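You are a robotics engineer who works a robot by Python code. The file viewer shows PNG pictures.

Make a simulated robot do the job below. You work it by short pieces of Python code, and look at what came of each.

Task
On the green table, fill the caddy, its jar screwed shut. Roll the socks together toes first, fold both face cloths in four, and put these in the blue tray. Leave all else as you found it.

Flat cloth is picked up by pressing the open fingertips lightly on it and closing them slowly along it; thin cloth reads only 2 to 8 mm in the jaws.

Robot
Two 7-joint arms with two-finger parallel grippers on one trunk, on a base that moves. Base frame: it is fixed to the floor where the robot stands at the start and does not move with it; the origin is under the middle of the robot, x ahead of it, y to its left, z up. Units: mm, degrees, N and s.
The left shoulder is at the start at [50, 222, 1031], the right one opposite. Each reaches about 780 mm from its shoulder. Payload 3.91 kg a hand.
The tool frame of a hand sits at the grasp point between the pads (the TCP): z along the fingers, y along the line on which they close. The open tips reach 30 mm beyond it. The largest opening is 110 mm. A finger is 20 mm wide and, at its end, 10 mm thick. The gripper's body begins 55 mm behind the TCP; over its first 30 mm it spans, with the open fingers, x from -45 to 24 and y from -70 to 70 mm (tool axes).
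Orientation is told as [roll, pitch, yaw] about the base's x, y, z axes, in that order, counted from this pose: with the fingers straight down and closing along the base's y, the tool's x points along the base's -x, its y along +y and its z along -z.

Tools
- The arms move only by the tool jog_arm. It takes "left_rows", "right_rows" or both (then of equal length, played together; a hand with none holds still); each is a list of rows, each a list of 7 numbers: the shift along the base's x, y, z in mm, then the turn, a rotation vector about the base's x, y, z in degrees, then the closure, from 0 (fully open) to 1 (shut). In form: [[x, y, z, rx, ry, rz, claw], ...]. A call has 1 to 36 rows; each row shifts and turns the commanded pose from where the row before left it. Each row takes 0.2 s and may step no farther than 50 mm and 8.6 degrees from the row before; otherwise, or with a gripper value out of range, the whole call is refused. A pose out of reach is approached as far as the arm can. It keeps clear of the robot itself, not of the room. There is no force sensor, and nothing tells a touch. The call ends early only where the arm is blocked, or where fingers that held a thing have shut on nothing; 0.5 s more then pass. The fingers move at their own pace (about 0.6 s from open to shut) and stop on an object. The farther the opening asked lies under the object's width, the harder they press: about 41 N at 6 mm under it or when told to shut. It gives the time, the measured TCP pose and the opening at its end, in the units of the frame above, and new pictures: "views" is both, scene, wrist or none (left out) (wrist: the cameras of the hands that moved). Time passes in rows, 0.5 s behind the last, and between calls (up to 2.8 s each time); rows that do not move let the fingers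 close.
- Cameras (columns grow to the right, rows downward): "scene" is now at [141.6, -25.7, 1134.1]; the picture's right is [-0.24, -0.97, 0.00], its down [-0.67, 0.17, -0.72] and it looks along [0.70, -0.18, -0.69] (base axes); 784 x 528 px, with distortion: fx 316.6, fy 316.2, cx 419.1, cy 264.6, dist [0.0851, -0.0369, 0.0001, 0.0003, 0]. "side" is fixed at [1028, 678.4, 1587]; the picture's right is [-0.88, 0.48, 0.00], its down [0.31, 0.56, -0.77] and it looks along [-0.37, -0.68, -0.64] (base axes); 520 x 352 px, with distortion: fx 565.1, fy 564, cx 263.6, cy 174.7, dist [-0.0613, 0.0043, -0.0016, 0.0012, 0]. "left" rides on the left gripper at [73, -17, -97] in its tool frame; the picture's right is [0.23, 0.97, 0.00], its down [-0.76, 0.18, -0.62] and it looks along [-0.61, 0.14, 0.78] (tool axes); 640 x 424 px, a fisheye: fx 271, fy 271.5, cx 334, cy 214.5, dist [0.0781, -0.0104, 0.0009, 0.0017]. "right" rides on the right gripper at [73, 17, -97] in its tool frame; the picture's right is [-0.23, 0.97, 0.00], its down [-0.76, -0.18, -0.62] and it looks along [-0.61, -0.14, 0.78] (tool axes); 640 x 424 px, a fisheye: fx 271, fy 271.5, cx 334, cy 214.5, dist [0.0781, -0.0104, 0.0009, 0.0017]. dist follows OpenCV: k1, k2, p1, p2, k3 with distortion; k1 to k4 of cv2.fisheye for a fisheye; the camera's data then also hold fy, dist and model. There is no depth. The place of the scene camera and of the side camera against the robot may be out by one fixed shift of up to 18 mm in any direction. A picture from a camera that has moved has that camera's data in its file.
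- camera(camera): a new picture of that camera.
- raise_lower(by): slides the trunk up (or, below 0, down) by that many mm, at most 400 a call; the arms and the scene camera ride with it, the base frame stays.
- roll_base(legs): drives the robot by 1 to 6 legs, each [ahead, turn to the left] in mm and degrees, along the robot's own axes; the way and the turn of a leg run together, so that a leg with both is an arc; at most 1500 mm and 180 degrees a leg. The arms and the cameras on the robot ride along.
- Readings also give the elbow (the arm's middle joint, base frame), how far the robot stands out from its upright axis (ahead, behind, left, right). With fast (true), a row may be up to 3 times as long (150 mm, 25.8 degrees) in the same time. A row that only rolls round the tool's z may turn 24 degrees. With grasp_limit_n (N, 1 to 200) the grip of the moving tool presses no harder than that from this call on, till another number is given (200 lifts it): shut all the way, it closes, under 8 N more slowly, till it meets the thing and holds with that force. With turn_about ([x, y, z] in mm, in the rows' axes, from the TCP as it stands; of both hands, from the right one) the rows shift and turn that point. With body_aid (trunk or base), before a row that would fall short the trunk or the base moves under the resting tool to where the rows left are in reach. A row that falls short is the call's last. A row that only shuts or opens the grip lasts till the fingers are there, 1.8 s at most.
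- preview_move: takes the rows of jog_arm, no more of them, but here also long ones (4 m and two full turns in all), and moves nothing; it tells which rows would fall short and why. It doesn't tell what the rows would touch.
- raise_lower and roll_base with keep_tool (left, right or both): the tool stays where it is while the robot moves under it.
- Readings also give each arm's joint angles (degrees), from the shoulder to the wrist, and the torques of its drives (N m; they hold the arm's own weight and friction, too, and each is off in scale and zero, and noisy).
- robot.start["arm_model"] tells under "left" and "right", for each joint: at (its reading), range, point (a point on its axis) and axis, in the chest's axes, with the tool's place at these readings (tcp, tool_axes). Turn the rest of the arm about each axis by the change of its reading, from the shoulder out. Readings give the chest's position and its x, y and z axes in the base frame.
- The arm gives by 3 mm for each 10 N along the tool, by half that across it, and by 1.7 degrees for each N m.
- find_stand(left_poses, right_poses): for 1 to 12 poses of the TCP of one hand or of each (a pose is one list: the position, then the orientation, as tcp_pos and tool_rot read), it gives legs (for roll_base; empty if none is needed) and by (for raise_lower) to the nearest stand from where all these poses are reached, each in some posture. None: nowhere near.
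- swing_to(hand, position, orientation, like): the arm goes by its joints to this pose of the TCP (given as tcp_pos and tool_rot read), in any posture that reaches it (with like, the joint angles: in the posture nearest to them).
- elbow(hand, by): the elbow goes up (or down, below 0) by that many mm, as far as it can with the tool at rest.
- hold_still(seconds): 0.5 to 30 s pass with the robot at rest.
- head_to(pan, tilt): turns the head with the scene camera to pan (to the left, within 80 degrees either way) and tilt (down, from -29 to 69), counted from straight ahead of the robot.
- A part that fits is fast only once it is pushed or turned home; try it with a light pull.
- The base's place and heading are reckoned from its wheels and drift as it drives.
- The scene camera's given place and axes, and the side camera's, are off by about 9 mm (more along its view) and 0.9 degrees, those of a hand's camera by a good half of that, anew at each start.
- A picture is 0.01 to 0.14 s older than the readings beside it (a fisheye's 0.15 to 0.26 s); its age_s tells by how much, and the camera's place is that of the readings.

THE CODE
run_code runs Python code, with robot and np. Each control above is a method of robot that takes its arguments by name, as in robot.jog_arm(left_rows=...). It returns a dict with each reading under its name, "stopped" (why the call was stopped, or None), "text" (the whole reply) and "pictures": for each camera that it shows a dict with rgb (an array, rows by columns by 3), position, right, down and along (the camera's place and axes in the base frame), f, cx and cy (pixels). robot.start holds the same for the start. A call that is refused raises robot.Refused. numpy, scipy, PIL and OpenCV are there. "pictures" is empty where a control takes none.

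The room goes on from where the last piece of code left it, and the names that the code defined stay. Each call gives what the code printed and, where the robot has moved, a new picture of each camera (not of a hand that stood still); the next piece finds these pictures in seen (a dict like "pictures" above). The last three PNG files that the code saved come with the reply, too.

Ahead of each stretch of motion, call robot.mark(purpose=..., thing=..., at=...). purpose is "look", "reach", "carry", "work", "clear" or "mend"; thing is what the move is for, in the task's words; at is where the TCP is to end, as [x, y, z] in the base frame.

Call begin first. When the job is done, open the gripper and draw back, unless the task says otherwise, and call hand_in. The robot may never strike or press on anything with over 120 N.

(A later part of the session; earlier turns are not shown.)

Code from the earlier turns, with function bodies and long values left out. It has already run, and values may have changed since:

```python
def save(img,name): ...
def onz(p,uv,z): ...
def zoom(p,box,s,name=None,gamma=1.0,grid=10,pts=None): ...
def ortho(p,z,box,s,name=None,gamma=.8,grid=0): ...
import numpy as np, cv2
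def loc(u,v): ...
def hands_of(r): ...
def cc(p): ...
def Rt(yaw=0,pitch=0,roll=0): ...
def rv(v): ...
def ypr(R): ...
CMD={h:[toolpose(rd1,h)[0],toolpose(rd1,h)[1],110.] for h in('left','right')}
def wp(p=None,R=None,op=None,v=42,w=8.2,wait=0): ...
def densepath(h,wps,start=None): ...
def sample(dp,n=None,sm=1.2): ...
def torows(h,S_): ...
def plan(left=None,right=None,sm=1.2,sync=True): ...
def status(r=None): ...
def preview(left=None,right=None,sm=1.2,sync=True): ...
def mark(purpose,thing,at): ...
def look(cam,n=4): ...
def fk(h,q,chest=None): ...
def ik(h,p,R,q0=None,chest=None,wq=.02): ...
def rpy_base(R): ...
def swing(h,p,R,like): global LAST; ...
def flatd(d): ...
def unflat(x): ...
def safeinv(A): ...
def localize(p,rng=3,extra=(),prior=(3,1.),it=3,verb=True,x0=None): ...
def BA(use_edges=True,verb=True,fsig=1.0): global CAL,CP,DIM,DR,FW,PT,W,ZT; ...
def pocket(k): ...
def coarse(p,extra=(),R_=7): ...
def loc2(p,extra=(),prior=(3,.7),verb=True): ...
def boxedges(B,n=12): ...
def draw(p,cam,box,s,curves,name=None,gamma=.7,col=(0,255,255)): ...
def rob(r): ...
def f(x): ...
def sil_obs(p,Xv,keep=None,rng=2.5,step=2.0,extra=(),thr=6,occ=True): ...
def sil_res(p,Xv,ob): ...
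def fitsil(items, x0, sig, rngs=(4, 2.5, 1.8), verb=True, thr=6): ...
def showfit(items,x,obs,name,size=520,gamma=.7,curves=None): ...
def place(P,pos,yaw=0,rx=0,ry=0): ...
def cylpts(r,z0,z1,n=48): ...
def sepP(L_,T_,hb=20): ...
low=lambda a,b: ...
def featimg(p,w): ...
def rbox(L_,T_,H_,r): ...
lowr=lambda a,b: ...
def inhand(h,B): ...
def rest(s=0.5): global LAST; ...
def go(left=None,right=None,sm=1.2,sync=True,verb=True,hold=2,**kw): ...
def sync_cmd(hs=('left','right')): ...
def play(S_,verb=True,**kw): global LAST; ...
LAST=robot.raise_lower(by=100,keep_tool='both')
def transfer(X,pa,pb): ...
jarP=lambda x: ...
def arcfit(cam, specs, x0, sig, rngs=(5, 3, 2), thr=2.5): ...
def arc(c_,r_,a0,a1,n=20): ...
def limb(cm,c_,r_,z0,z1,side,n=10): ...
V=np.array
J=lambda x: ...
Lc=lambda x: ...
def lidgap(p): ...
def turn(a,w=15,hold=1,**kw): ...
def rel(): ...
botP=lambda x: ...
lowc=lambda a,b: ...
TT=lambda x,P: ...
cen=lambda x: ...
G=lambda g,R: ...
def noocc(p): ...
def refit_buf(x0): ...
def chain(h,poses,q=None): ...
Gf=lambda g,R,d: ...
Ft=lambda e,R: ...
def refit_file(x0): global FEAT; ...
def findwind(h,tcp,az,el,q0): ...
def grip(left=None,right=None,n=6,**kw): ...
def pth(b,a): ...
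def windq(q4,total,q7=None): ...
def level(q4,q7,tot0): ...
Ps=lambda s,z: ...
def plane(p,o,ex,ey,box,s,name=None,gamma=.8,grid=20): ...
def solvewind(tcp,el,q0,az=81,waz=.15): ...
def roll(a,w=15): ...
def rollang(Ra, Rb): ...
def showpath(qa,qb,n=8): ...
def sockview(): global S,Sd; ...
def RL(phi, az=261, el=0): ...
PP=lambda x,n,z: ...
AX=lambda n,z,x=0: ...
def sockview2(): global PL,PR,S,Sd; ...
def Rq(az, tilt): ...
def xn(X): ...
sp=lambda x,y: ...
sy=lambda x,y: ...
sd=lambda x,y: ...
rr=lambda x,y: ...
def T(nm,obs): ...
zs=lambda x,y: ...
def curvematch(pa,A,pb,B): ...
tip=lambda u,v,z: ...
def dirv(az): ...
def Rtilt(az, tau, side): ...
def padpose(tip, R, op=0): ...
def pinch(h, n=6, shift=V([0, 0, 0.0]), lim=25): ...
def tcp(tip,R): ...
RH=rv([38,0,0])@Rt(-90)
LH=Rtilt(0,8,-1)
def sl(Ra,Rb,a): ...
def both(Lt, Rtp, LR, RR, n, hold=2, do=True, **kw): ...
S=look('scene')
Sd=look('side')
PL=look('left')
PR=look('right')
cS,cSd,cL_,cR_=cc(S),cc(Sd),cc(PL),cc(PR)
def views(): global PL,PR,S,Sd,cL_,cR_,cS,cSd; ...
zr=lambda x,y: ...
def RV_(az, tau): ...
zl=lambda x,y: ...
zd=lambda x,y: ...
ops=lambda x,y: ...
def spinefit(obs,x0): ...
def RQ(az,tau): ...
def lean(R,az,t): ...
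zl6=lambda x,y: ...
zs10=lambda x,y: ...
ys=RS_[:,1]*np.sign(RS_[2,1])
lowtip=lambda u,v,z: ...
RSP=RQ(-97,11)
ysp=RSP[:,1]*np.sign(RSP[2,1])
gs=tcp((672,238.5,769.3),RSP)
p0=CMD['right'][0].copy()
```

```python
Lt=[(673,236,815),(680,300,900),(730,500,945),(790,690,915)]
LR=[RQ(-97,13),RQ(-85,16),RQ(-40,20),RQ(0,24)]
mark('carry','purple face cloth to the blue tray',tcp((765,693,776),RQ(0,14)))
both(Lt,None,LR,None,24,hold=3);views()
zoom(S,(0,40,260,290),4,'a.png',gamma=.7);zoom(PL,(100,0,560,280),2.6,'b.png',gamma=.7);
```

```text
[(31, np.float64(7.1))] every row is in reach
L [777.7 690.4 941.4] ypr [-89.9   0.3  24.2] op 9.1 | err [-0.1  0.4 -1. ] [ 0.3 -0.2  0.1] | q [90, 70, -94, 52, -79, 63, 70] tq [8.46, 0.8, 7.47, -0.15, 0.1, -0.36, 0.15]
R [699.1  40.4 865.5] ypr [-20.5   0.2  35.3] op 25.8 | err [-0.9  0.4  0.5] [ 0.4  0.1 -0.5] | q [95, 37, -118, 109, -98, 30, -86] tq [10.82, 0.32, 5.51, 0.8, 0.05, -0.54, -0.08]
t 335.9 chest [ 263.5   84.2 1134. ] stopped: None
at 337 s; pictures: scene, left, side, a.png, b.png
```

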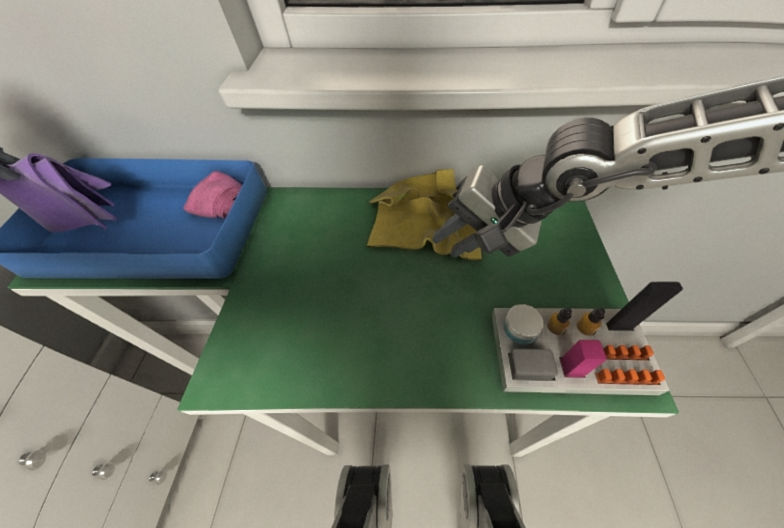

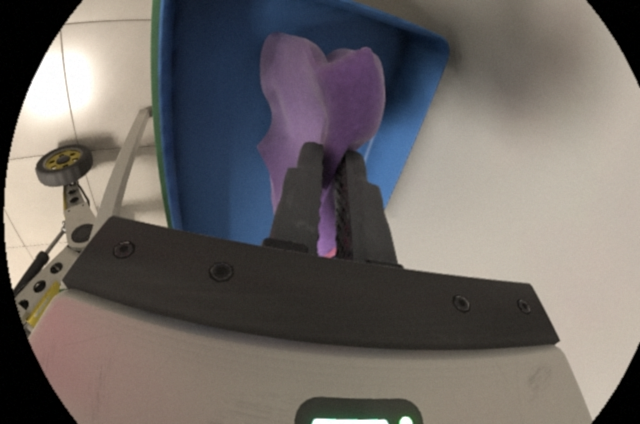

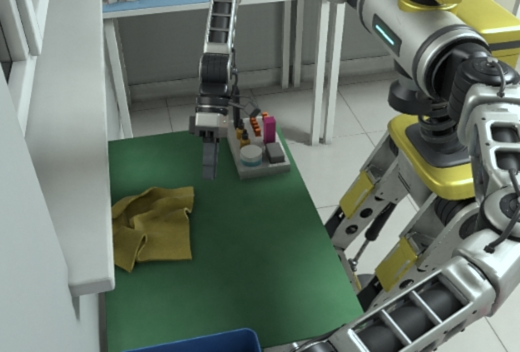

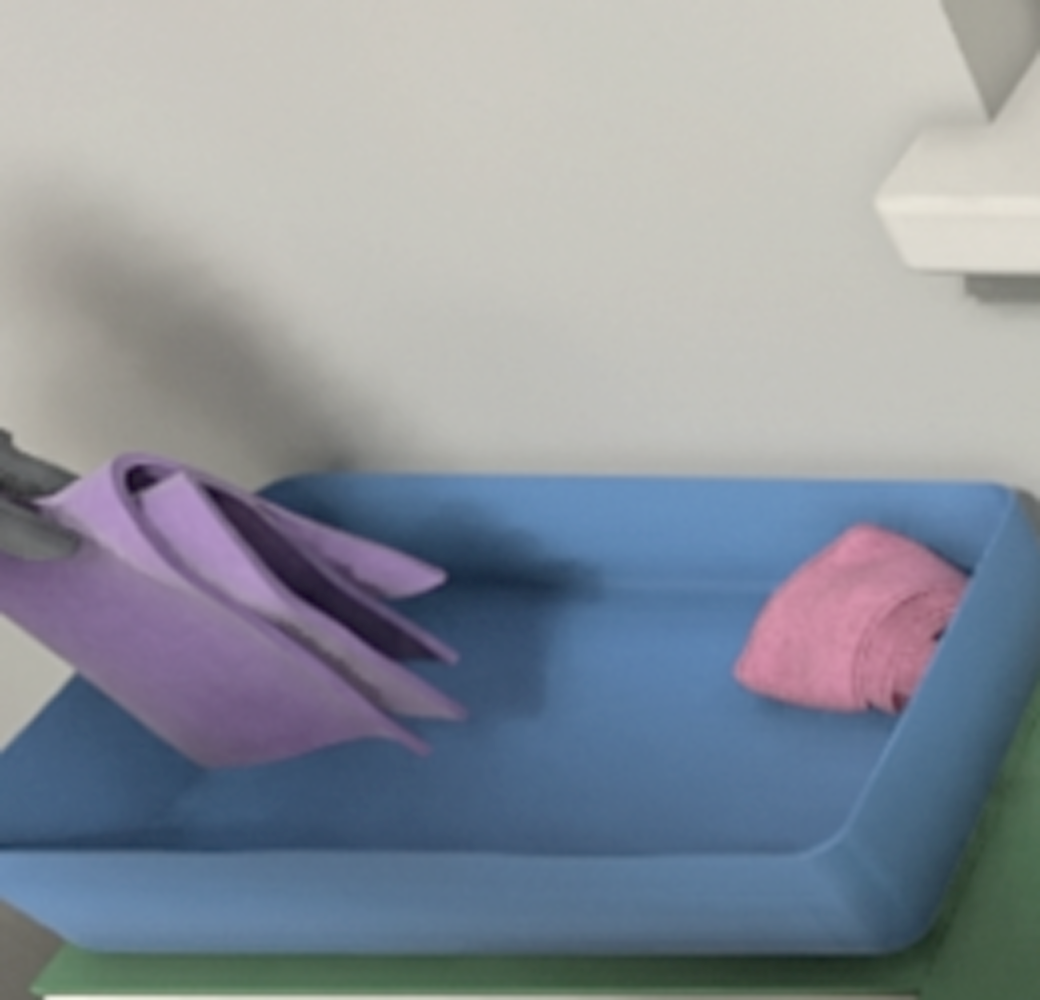

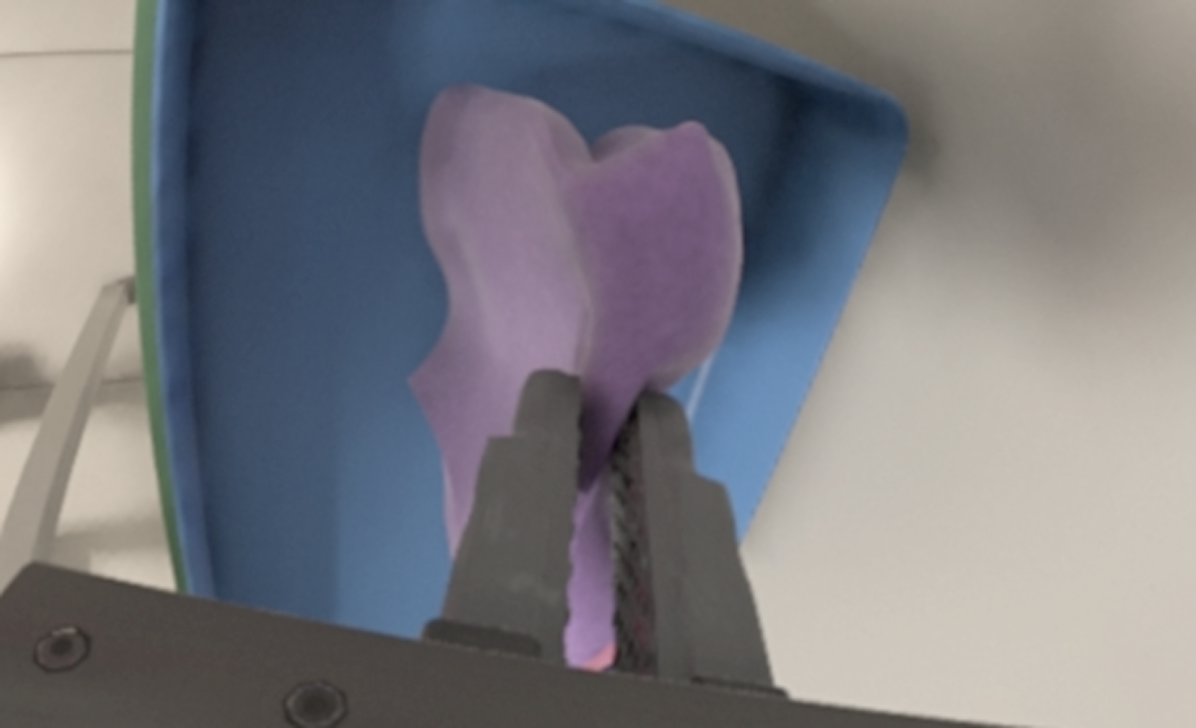

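```python
views()
status()
save(S['rgb'],'s.png'); save(Sd['rgb'],'sd.png'); save(PL['rgb'],'pl.png')
import inspect
```

```text
L [777.7 690.4 941.4] ypr [-89.9   0.3  24.2] op 9.1 | err [-0.1  0.4 -1. ] [ 0.3 -0.2  0.1] | q [90, 70, -94, 52, -79, 63, 70] tq [8.46, 0.8, 7.47, -0.15, 0.1, -0.36, 0.15]
R [699.1  40.4 865.5] ypr [-20.5   0.2  35.3] op 25.8 | err [-0.9  0.4  0.5] [ 0.4  0.1 -0.5] | q [95, 37, -118, 109, -98, 30, -86] tq [10.82, 0.32, 5.51, 0.8, 0.05, -0.54, -0.08]
t 335.9 chest [ 263.5   84.2 1134. ] stopped: None
at 337 s; pictures: s.png, sd.png, pl.png
```

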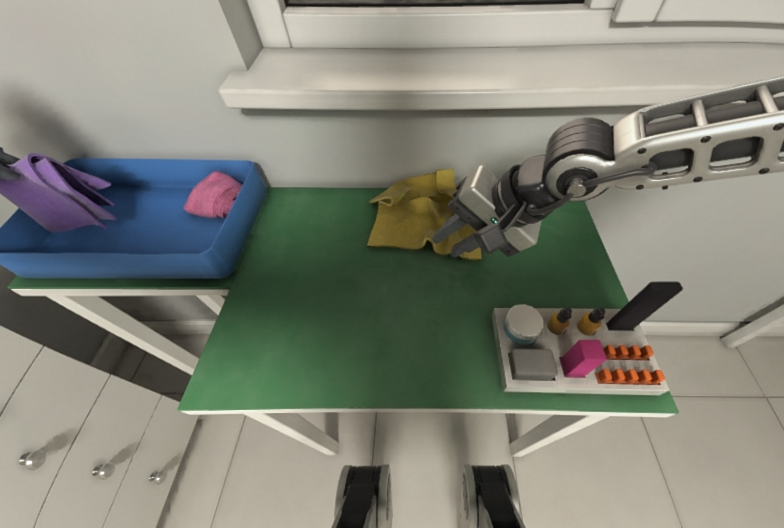

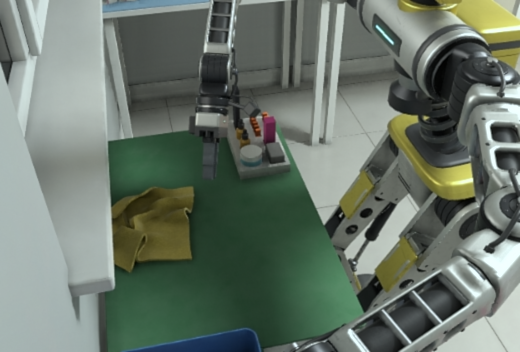

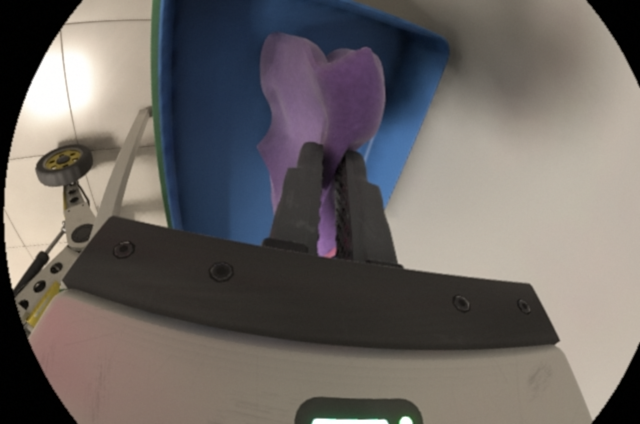

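```python
zoom(S,(0,130,160,260),6,'a.png',gamma=.8)
zoom(PL,(230,10,430,200),4.5,'b.png',gamma=.8)
print(CMD['left'][0], CMD['left'][0]+30*CMD['left'][1][:,2], CMD['left'][2])
```

```text
[777.8  690.   942.41] [790. 690. 915.] 0.0
at 337 s; pictures: a.png, b.png
```

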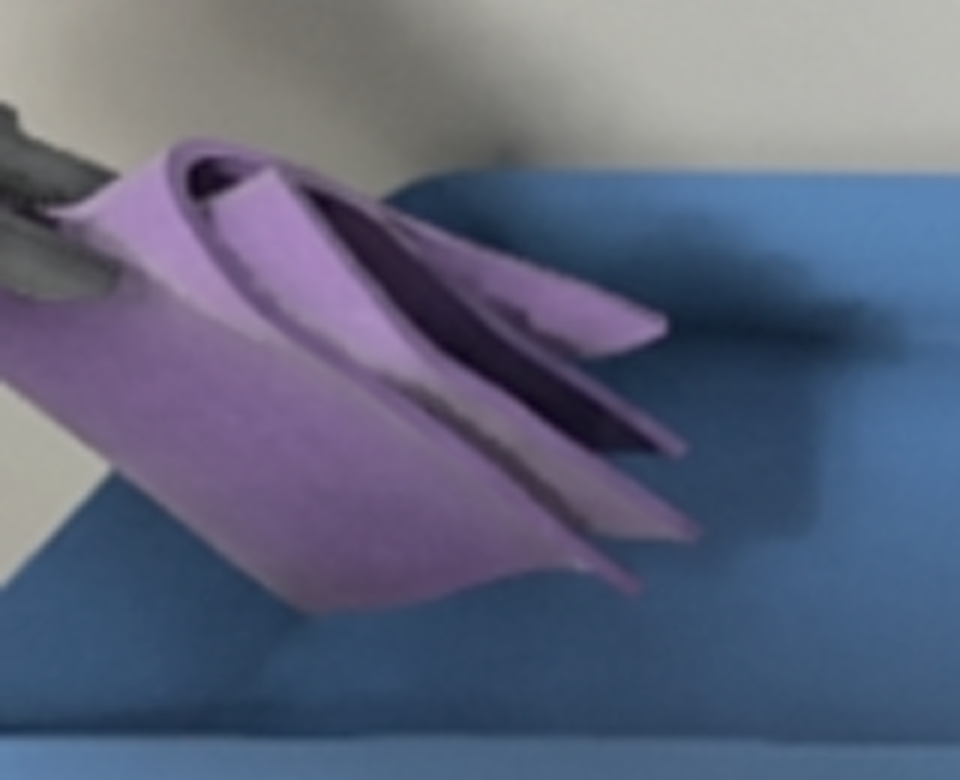

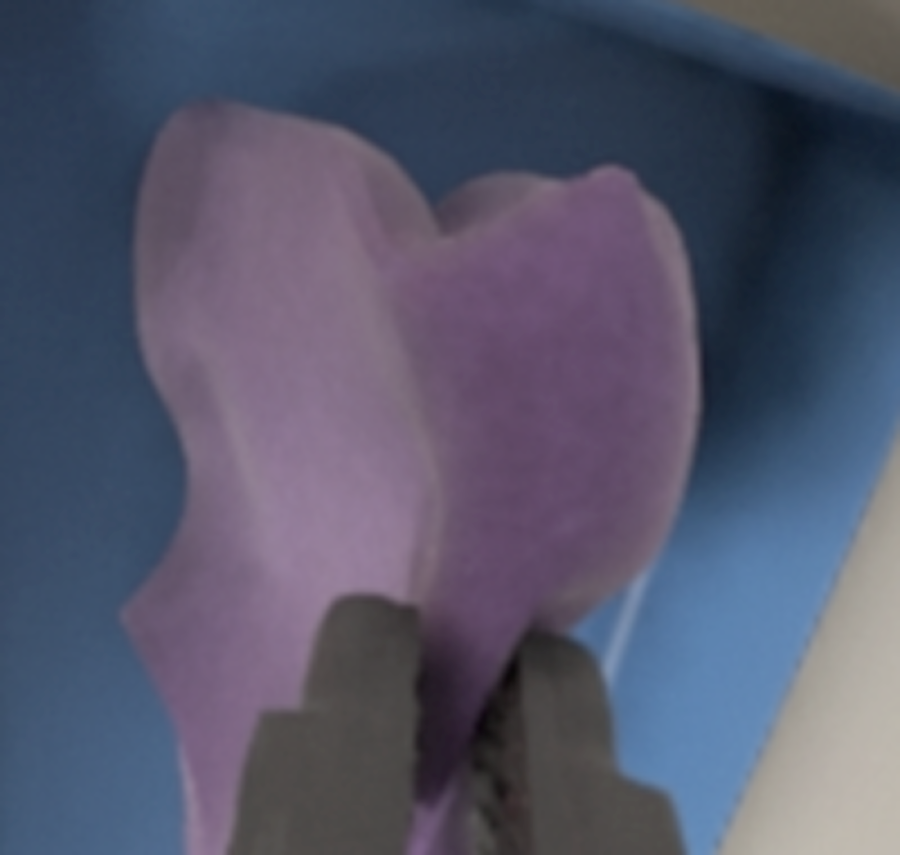

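```python
T('c1',[(cS,(105.8,228.3)),(cL_,(257.3,146.7))])
T('c2',[(cS,(51.7,231.7)),(cL_,(275.6,33.3))])
for nm,uv in (('l2',(116,219.5)),('l3',(114,205)),('top',(111,184))):
    print(nm,[onz(cS,uv,z).round(0) for z in (800,815,830)])
poses=[((830,692,900),32),((868,693,872),42),((872,693,852),45),((845,693,835),42),((810,693,812),32),((780,693,788),20),((765,693,777),14)]
chain('left',[(tcp(t,RQ(0,a)),RQ(0,a)) for t,a in poses])
```

```text
c1 [780.7 637.9 795.2] [[-0.1, 0.3], [0.5, 0.3]]
c2 [783.4 738.8 787. ] [[0.7, -0.8], [-1.8, -1.1]]
l2 [array([[798., 626., 800.]]), array([[783., 607., 815.]]), array([[769., 588., 830.]])]
l3 [array([[834., 649., 800.]]), array([[818., 629., 815.]]), array([[802., 609., 830.]])]
top [array([[892., 686., 800.]]), array([[874., 664., 815.]]), array([[856., 643., 830.]])]
[814. 692. 925.] [ 84.  65. -91.  44. -73.  54.  63.] 0.0 elbow [ 454.  569. 1118.] wrist [ 713.  692. 1087.]
[848. 693. 894.] [ 74.  60. -84.  35. -63.  43.  52.] 0.0 elbow [ 474.  554. 1090.] wrist [ 721.  693. 1036.]
[851. 693. 873.] [ 69.  58. -80.  33. -58.  39.  46.] 0.0 elbow [ 475.  550. 1075.] wrist [ 716.  693. 1008.]
[825. 693. 857.] [ 67.  64. -83.  41. -60.  37.  51.] 0.0 elbow [ 452.  565. 1078.] wrist [698. 693. 998.]
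[794. 693. 837.] [ 69.  65. -88.  43. -66.  44.  58.] 0.0 elbow [ 448.  568. 1084.] wrist [693. 693. 999.]
[770. 693. 816.] [ 71.  61. -92.  37. -70.  54.  60.] 0.0 elbow [ 465.  558. 1082.] wrist [705. 693. 995.]
[758. 693. 806.] [ 72.  58. -94.  32. -71.  59.  59.] 0.0 elbow [ 477.  549. 1078.] wrist [712. 693. 990.]
at 337 s; pictures: none, as the robot has not moved
```

```python
tips=[(835,689,917),(870,689,907),(876,689,893),(858,689,879),(836,689,863)]
Rs=[RQ(0,a) for a in (33,41,43,43,41)]
chain('left',[(tcp(t,R),R) for t,R in zip(tips,Rs)])
both(tips,None,Rs,None,11,hold=1)
views()
zoom(S,(0,120,180,280),5,'a.png',gamma=.8)
```

```text
[819. 689. 942.] [ 86.  65. -91.  45. -74.  55.  65.] 0.0 elbow [ 453.  570. 1124.] wrist [ 715.  689. 1102.]
[850. 689. 930.] [ 80.  61. -87.  39. -68.  46.  57.] 0.0 elbow [ 471.  558. 1108.] wrist [ 726.  689. 1073.]
[856. 689. 915.] [ 77.  60. -85.  37. -65.  43.  54.] 0.0 elbow [ 474.  555. 1098.] wrist [ 726.  689. 1054.]
[838. 689. 901.] [ 74.  65. -86.  44. -65.  40.  56.] 0.0 elbow [ 452.  568. 1097.] wrist [ 708.  689. 1040.]
[816. 689. 886.] [ 73.  68. -87.  50. -66.  39.  58.] 0.0 elbow [ 435.  576. 1097.] wrist [ 692.  689. 1029.]
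[(17, np.float64(3.9))] every row is in reach
L [817.  689.6 884.3] ypr [-89.9  -0.1  41. ] op 8.7 | err [ 0.6  0.6 -1.3] [-0.1 -0.   0.1] | q [72, 68, -86, 49, -66, 39, 58] tq [9.32, 3.86, 6.78, -0.82, 0.19, -0.42, -0.05]
R [699.2  40.2 865.4] ypr [-20.5   0.2  35.3] op 25.8 | err [-0.8  0.2  0.4] [ 0.4  0.1 -0.5] | q [94, 37, -118, 109, -98, 30, -86] tq [11.0, -0.04, 5.48, 0.89, 0.0, -0.52, -0.04]
t 339.3 chest [ 263.7   84.2 1134. ] stopped: None
at 340 s; pictures: scene, left, side, a.png
```

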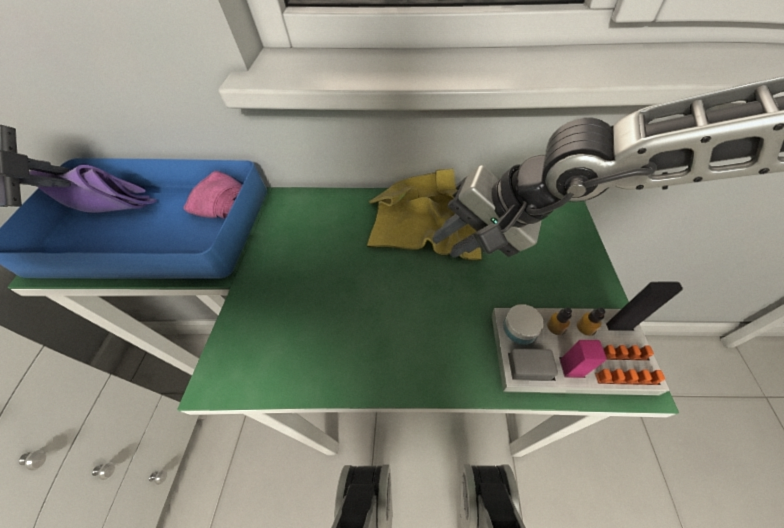

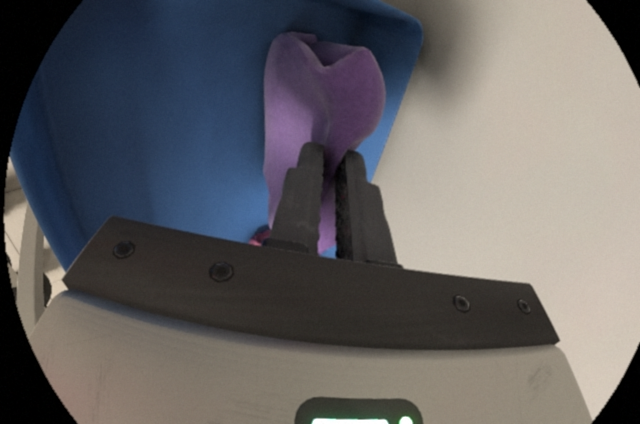

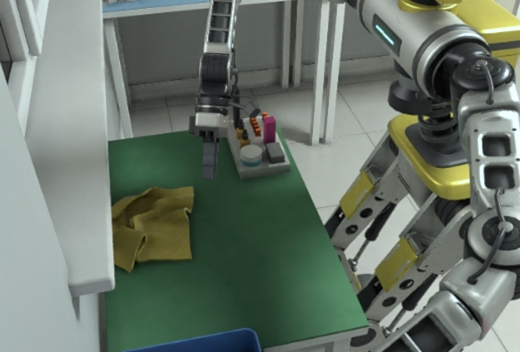

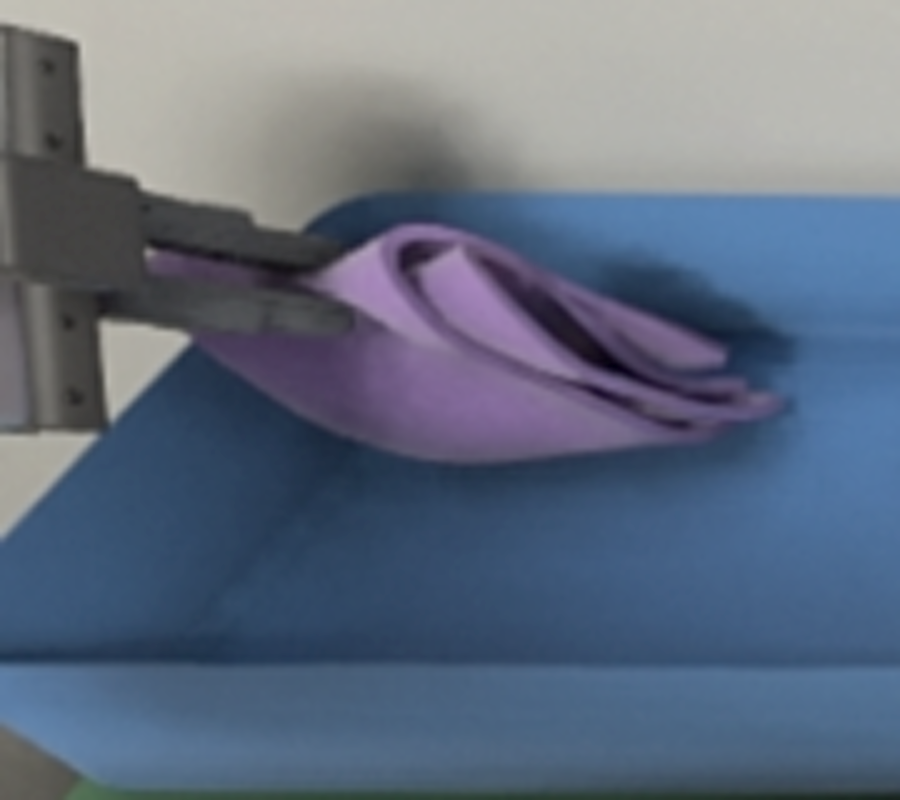

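```python
views()
status()
print(CMD['left'][0]+30*CMD['left'][1][:,2])
for nm,uv in (('bottom',(143,206.5)),('l2',(157,200.5)),('top',(145,191.5))):
    print(nm,[onz(cS,uv,z).round(0) for z in (768,778,790)])
print(onz(cL_,(283,33),768).round(0),onz(cL_,(316,36),770).round(0))
```

```text
L [817.  689.6 884.3] ypr [-89.9  -0.1  41. ] op 8.7 | err [ 0.6  0.6 -1.3] [-0.1 -0.   0.1] | q [72, 68, -86, 49, -66, 39, 58] tq [9.32, 3.86, 6.78, -0.82, 0.19, -0.42, -0.05]
R [699.2  40.2 865.4] ypr [-20.5   0.2  35.3] op 25.8 | err [-0.8  0.2  0.4] [ 0.4  0.1 -0.5] | q [94, 37, -118, 109, -98, 30, -86] tq [11.0, -0.04, 5.48, 0.89, 0.0, -0.52, -0.04]
t 339.3 chest [ 263.7   84.2 1134. ] stopped: None
[836. 689. 863.]
bottom [array([[864., 635., 768.]]), array([[853., 622., 778.]]), array([[841., 608., 790.]])]
l2 [array([[881., 616., 768.]]), array([[870., 604., 778.]]), array([[857., 590., 790.]])]
top [array([[907., 652., 768.]]), array([[896., 639., 778.]]), array([[882., 624., 790.]])]
[[857. 740. 768.]] [[885. 741. 770.]]
at 340 s; pictures: none, as the robot has not moved
```

```python
tips=[(808,689,838),(779,689,803),(762,689,779)]
Rs=[RQ(0,a) for a in (34,21,10)]
chain('left',[(tcp(t,R),R) for t,R in zip(tips,Rs)])
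both(tips,None,Rs,None,9,hold=1)
views()
zoom(S,(0,120,200,300),4.5,'a.png',gamma=.8)
```

```text
[791. 689. 863.] [ 73.  69. -89.  51. -69.  43.  62.] 0.0 elbow [ 430.  579. 1097.] wrist [ 685.  689. 1020.]
[768. 689. 831.] [ 73.  64. -93.  44. -72.  53.  63.] 0.0 elbow [ 452.  567. 1091.] wrist [ 700.  689. 1008.]
[757. 689. 809.] [ 73.  55. -95.  28. -72.  64.  59.] 0.0 elbow [ 491.  539. 1077.] wrist [724. 689. 996.]
[(14, np.float64(4.8))] every row is in reach
L [757.5 689.9 808.4] ypr [-89.8   0.1  10.1] op 8.4 | err [ 0.7  0.9 -0.1] [ 0.1 -0.1  0.2] | q [72, 54, -94, 27, -73, 64, 59] tq [8.31, 3.46, 3.4, -1.71, 0.01, 0.37, -0.13]
R [699.3  40.  865.5] ypr [-20.5   0.2  35.3] op 25.8 | err [-0.7  0.   0.5] [ 0.4  0.1 -0.5] | q [95, 37, -118, 109, -98, 30, -86] tq [10.66, -0.05, 5.51, 0.73, 0.05, -0.57, -0.09]
t 341.8 chest [ 263.6   83.9 1134.1] stopped: None
at 342 s; pictures: scene, left, side, a.png
```

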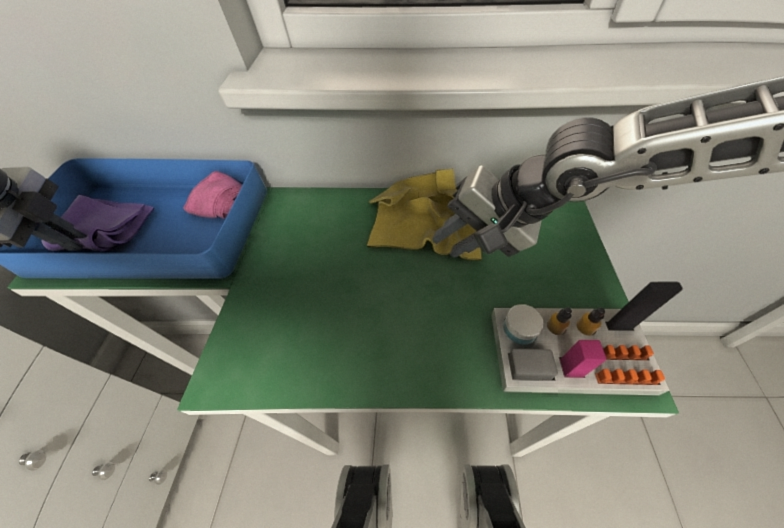

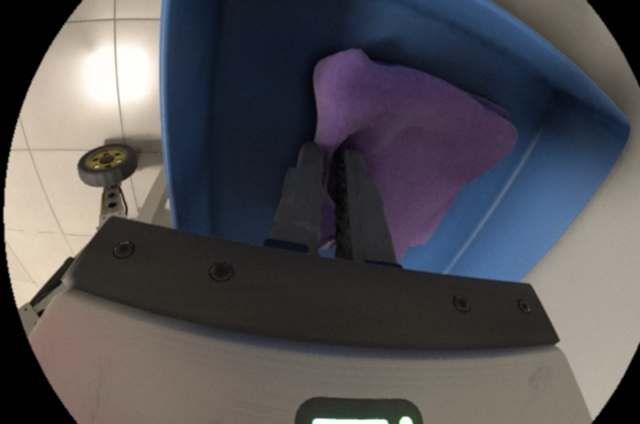

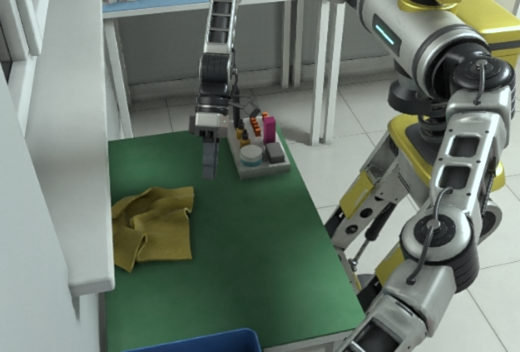

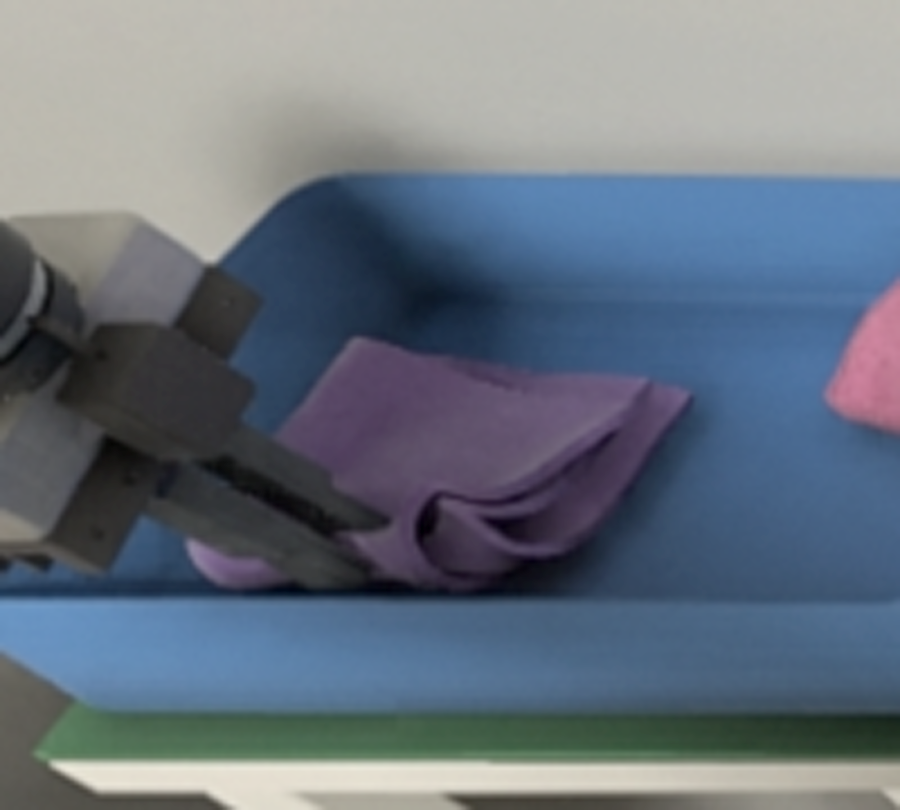

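```python
R1=RQ(0,10)
mark('clear','purple face cloth',tcp((748,680,870),RQ(0,14)))
go(left=[wp(p=tcp((761,689,783),R1),op=32,v=2)],sm=.5,hold=0,verb=False)
go(left=[wp(p=tcp((755,689,820),RQ(0,11)),R=RQ(0,11),v=18),wp(p=tcp((748,680,870),RQ(0,14)),R=RQ(0,14),v=25)],hold=1)
views()
zoom(S,(0,120,200,300),4.5,'a.png',gamma=.8)
ortho(cL_,772,(690,940,540,790),3,'b.png',grid=20)
```

```text
L [741.5 680.8 898.7] ypr [-89.9  -0.1  14. ] op 32.3 | err [ 0.8  0.8 -0.4] [-0.1 -0.   0.1] | q [85, 71, -94, 55, -82, 69, 73] tq [8.56, 0.99, 7.1, -0.91, 0.16, -0.02, -0.13]
R [699.2  40.3 865.5] ypr [-20.5   0.2  35.3] op 25.8 | err [-0.8  0.3  0.5] [ 0.4  0.1 -0.5] | q [94, 37, -118, 109, -98, 30, -86] tq [11.1, 0.02, 5.52, 0.97, 0.01, -0.54, -0.03]
t 344.4 chest [ 263.6   84.3 1134. ] stopped: None
at 344 s; pictures: scene, left, side, a.png, b.png
```

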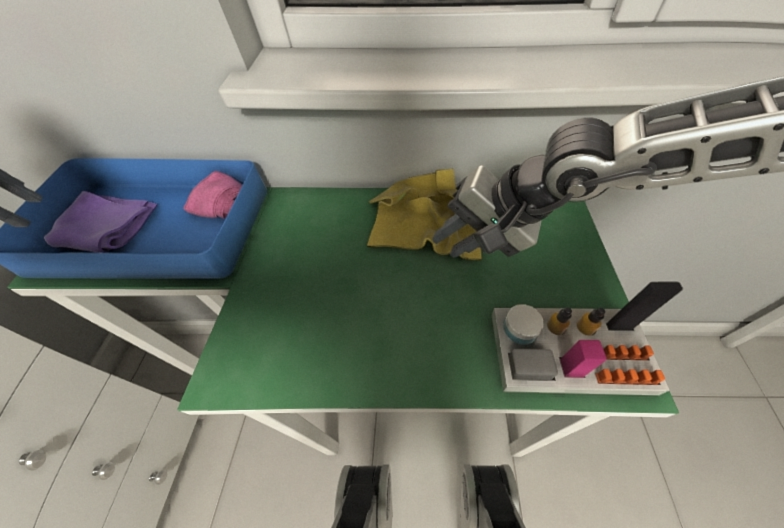

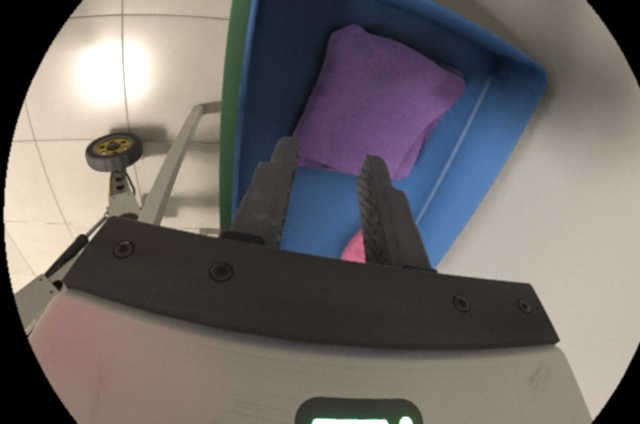

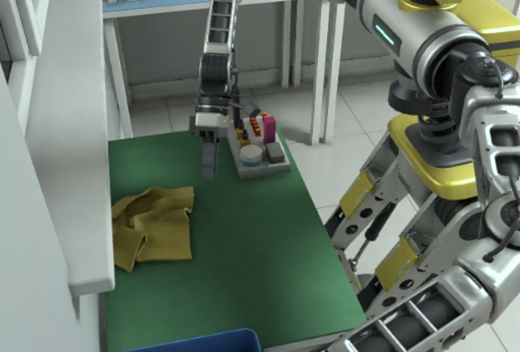

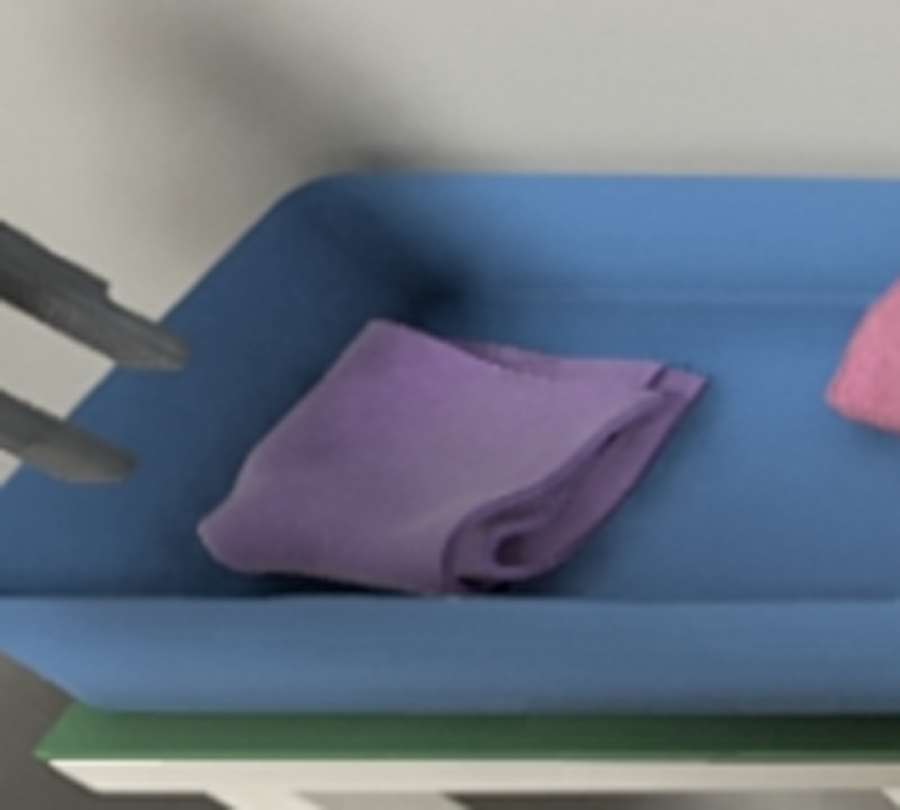

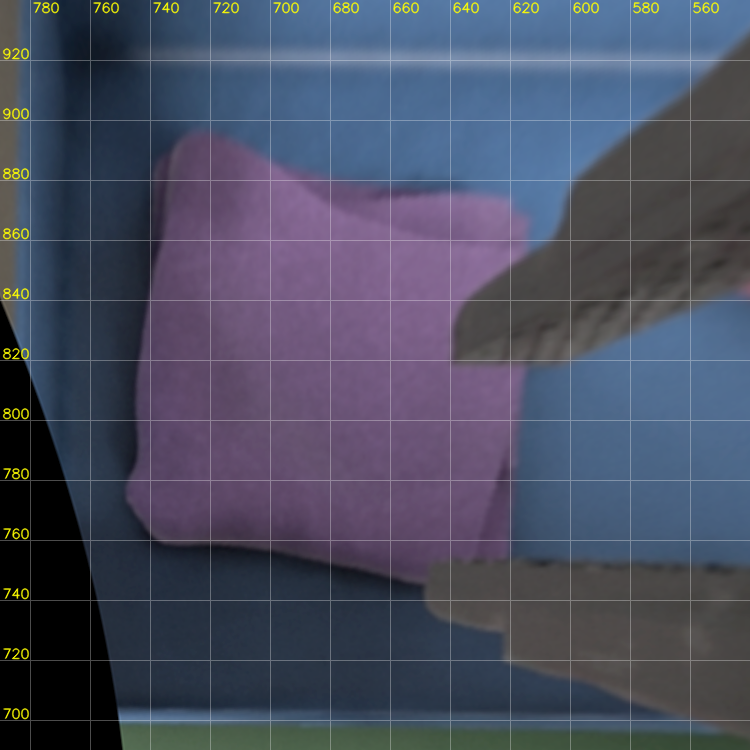

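```python
ortho(cS,763,(690,950,-70,250),3,'a.png',grid=20)
ortho(cSd,763,(690,950,-70,250),3,'b.png',grid=20)
save(PR['rgb'],'c.png')
```

```text
at 344 s; pictures: a.png, b.png, c.png
```

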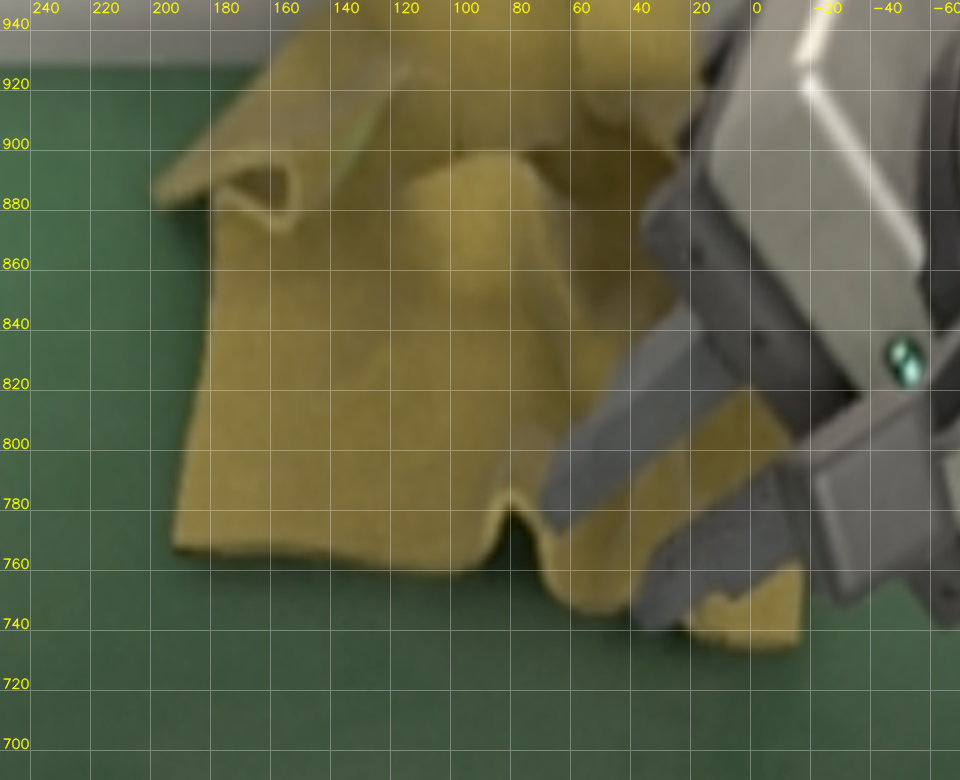

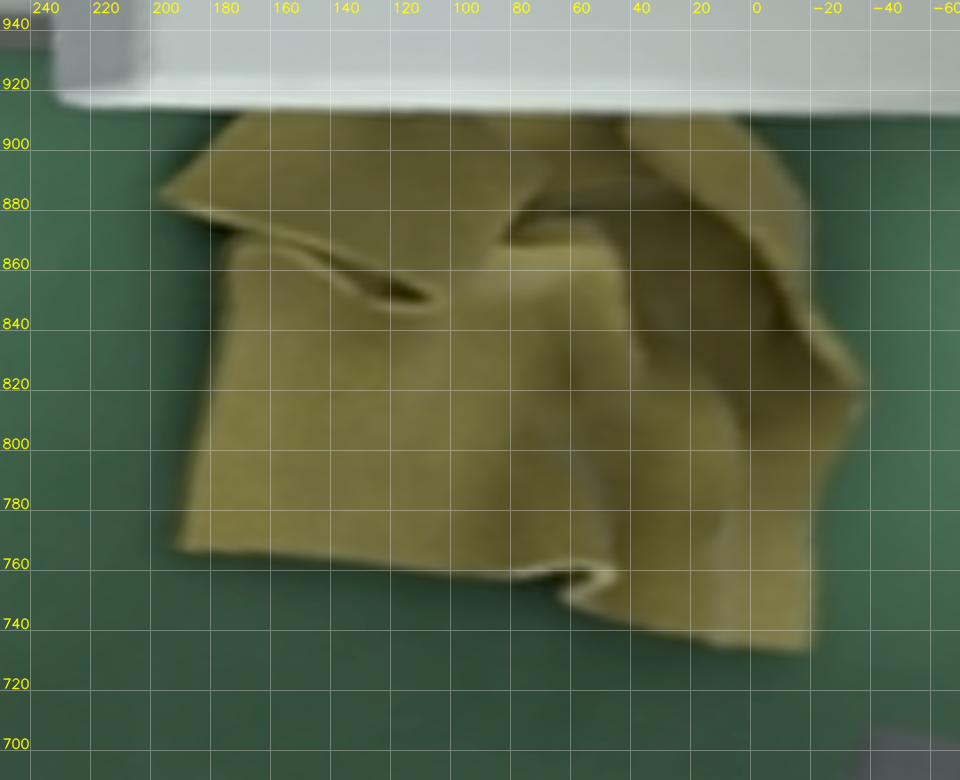

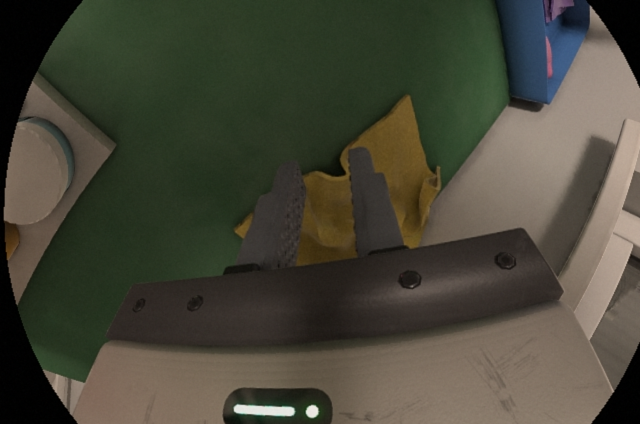

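```python
print('RH',ypr(RH),RH.round(2));print('LH',ypr(LH),LH.round(2))
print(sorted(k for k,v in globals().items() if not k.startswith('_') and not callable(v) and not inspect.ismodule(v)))
```

```text
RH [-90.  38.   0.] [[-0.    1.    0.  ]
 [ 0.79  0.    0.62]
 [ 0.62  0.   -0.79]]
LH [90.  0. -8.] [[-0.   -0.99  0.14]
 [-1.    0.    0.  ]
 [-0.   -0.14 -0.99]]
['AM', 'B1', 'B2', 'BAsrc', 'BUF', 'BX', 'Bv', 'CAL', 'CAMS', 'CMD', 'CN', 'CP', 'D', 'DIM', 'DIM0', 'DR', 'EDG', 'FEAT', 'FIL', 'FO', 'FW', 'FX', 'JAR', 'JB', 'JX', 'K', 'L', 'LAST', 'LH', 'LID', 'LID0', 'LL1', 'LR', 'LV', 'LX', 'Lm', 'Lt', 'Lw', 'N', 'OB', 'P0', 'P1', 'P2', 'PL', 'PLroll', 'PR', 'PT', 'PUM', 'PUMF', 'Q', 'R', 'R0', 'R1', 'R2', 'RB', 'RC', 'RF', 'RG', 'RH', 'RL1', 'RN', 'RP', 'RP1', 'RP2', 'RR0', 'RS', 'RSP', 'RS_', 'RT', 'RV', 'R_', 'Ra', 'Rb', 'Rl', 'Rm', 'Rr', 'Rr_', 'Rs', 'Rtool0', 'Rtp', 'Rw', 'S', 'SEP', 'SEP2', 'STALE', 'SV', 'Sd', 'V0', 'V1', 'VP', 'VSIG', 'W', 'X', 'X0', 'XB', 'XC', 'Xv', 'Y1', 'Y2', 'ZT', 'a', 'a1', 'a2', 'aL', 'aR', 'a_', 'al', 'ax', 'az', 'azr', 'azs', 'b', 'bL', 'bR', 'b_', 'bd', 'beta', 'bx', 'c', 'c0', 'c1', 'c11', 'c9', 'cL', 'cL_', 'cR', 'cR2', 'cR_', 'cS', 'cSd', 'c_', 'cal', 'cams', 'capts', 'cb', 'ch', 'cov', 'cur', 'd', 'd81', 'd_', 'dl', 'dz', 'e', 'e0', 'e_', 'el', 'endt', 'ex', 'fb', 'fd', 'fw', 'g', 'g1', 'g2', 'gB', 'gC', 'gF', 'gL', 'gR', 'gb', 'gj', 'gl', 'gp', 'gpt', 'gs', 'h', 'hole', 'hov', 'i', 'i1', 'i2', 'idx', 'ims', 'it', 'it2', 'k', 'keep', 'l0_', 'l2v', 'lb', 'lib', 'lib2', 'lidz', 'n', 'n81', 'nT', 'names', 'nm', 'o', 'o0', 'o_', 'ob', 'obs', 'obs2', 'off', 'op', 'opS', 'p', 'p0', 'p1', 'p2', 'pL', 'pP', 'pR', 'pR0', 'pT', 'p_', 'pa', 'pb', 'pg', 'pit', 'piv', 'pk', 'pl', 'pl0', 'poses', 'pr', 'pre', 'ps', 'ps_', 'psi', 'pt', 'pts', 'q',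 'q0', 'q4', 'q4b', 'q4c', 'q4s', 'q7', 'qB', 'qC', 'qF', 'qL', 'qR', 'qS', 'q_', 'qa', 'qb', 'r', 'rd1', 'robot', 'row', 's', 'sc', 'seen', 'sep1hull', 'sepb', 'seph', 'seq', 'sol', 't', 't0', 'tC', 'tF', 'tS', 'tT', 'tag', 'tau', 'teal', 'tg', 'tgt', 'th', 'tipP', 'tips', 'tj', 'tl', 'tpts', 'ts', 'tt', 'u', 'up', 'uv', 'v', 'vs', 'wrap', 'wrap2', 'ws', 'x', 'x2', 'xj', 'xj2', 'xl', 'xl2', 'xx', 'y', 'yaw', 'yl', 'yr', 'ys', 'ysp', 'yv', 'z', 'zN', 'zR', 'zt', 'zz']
at 344 s; pictures: none, as the robot has not moved
```

```python
zoom(S,(355,160,505,275),6,'a.png',gamma=.8)
zoom(Sd,(105,175,205,280),8,'b.png',gamma=.8)
zoom(PR,(220,80,460,280),4,'c.png',gamma=.8)
```

```text
at 344 s; pictures: a.png, b.png, c.png
```

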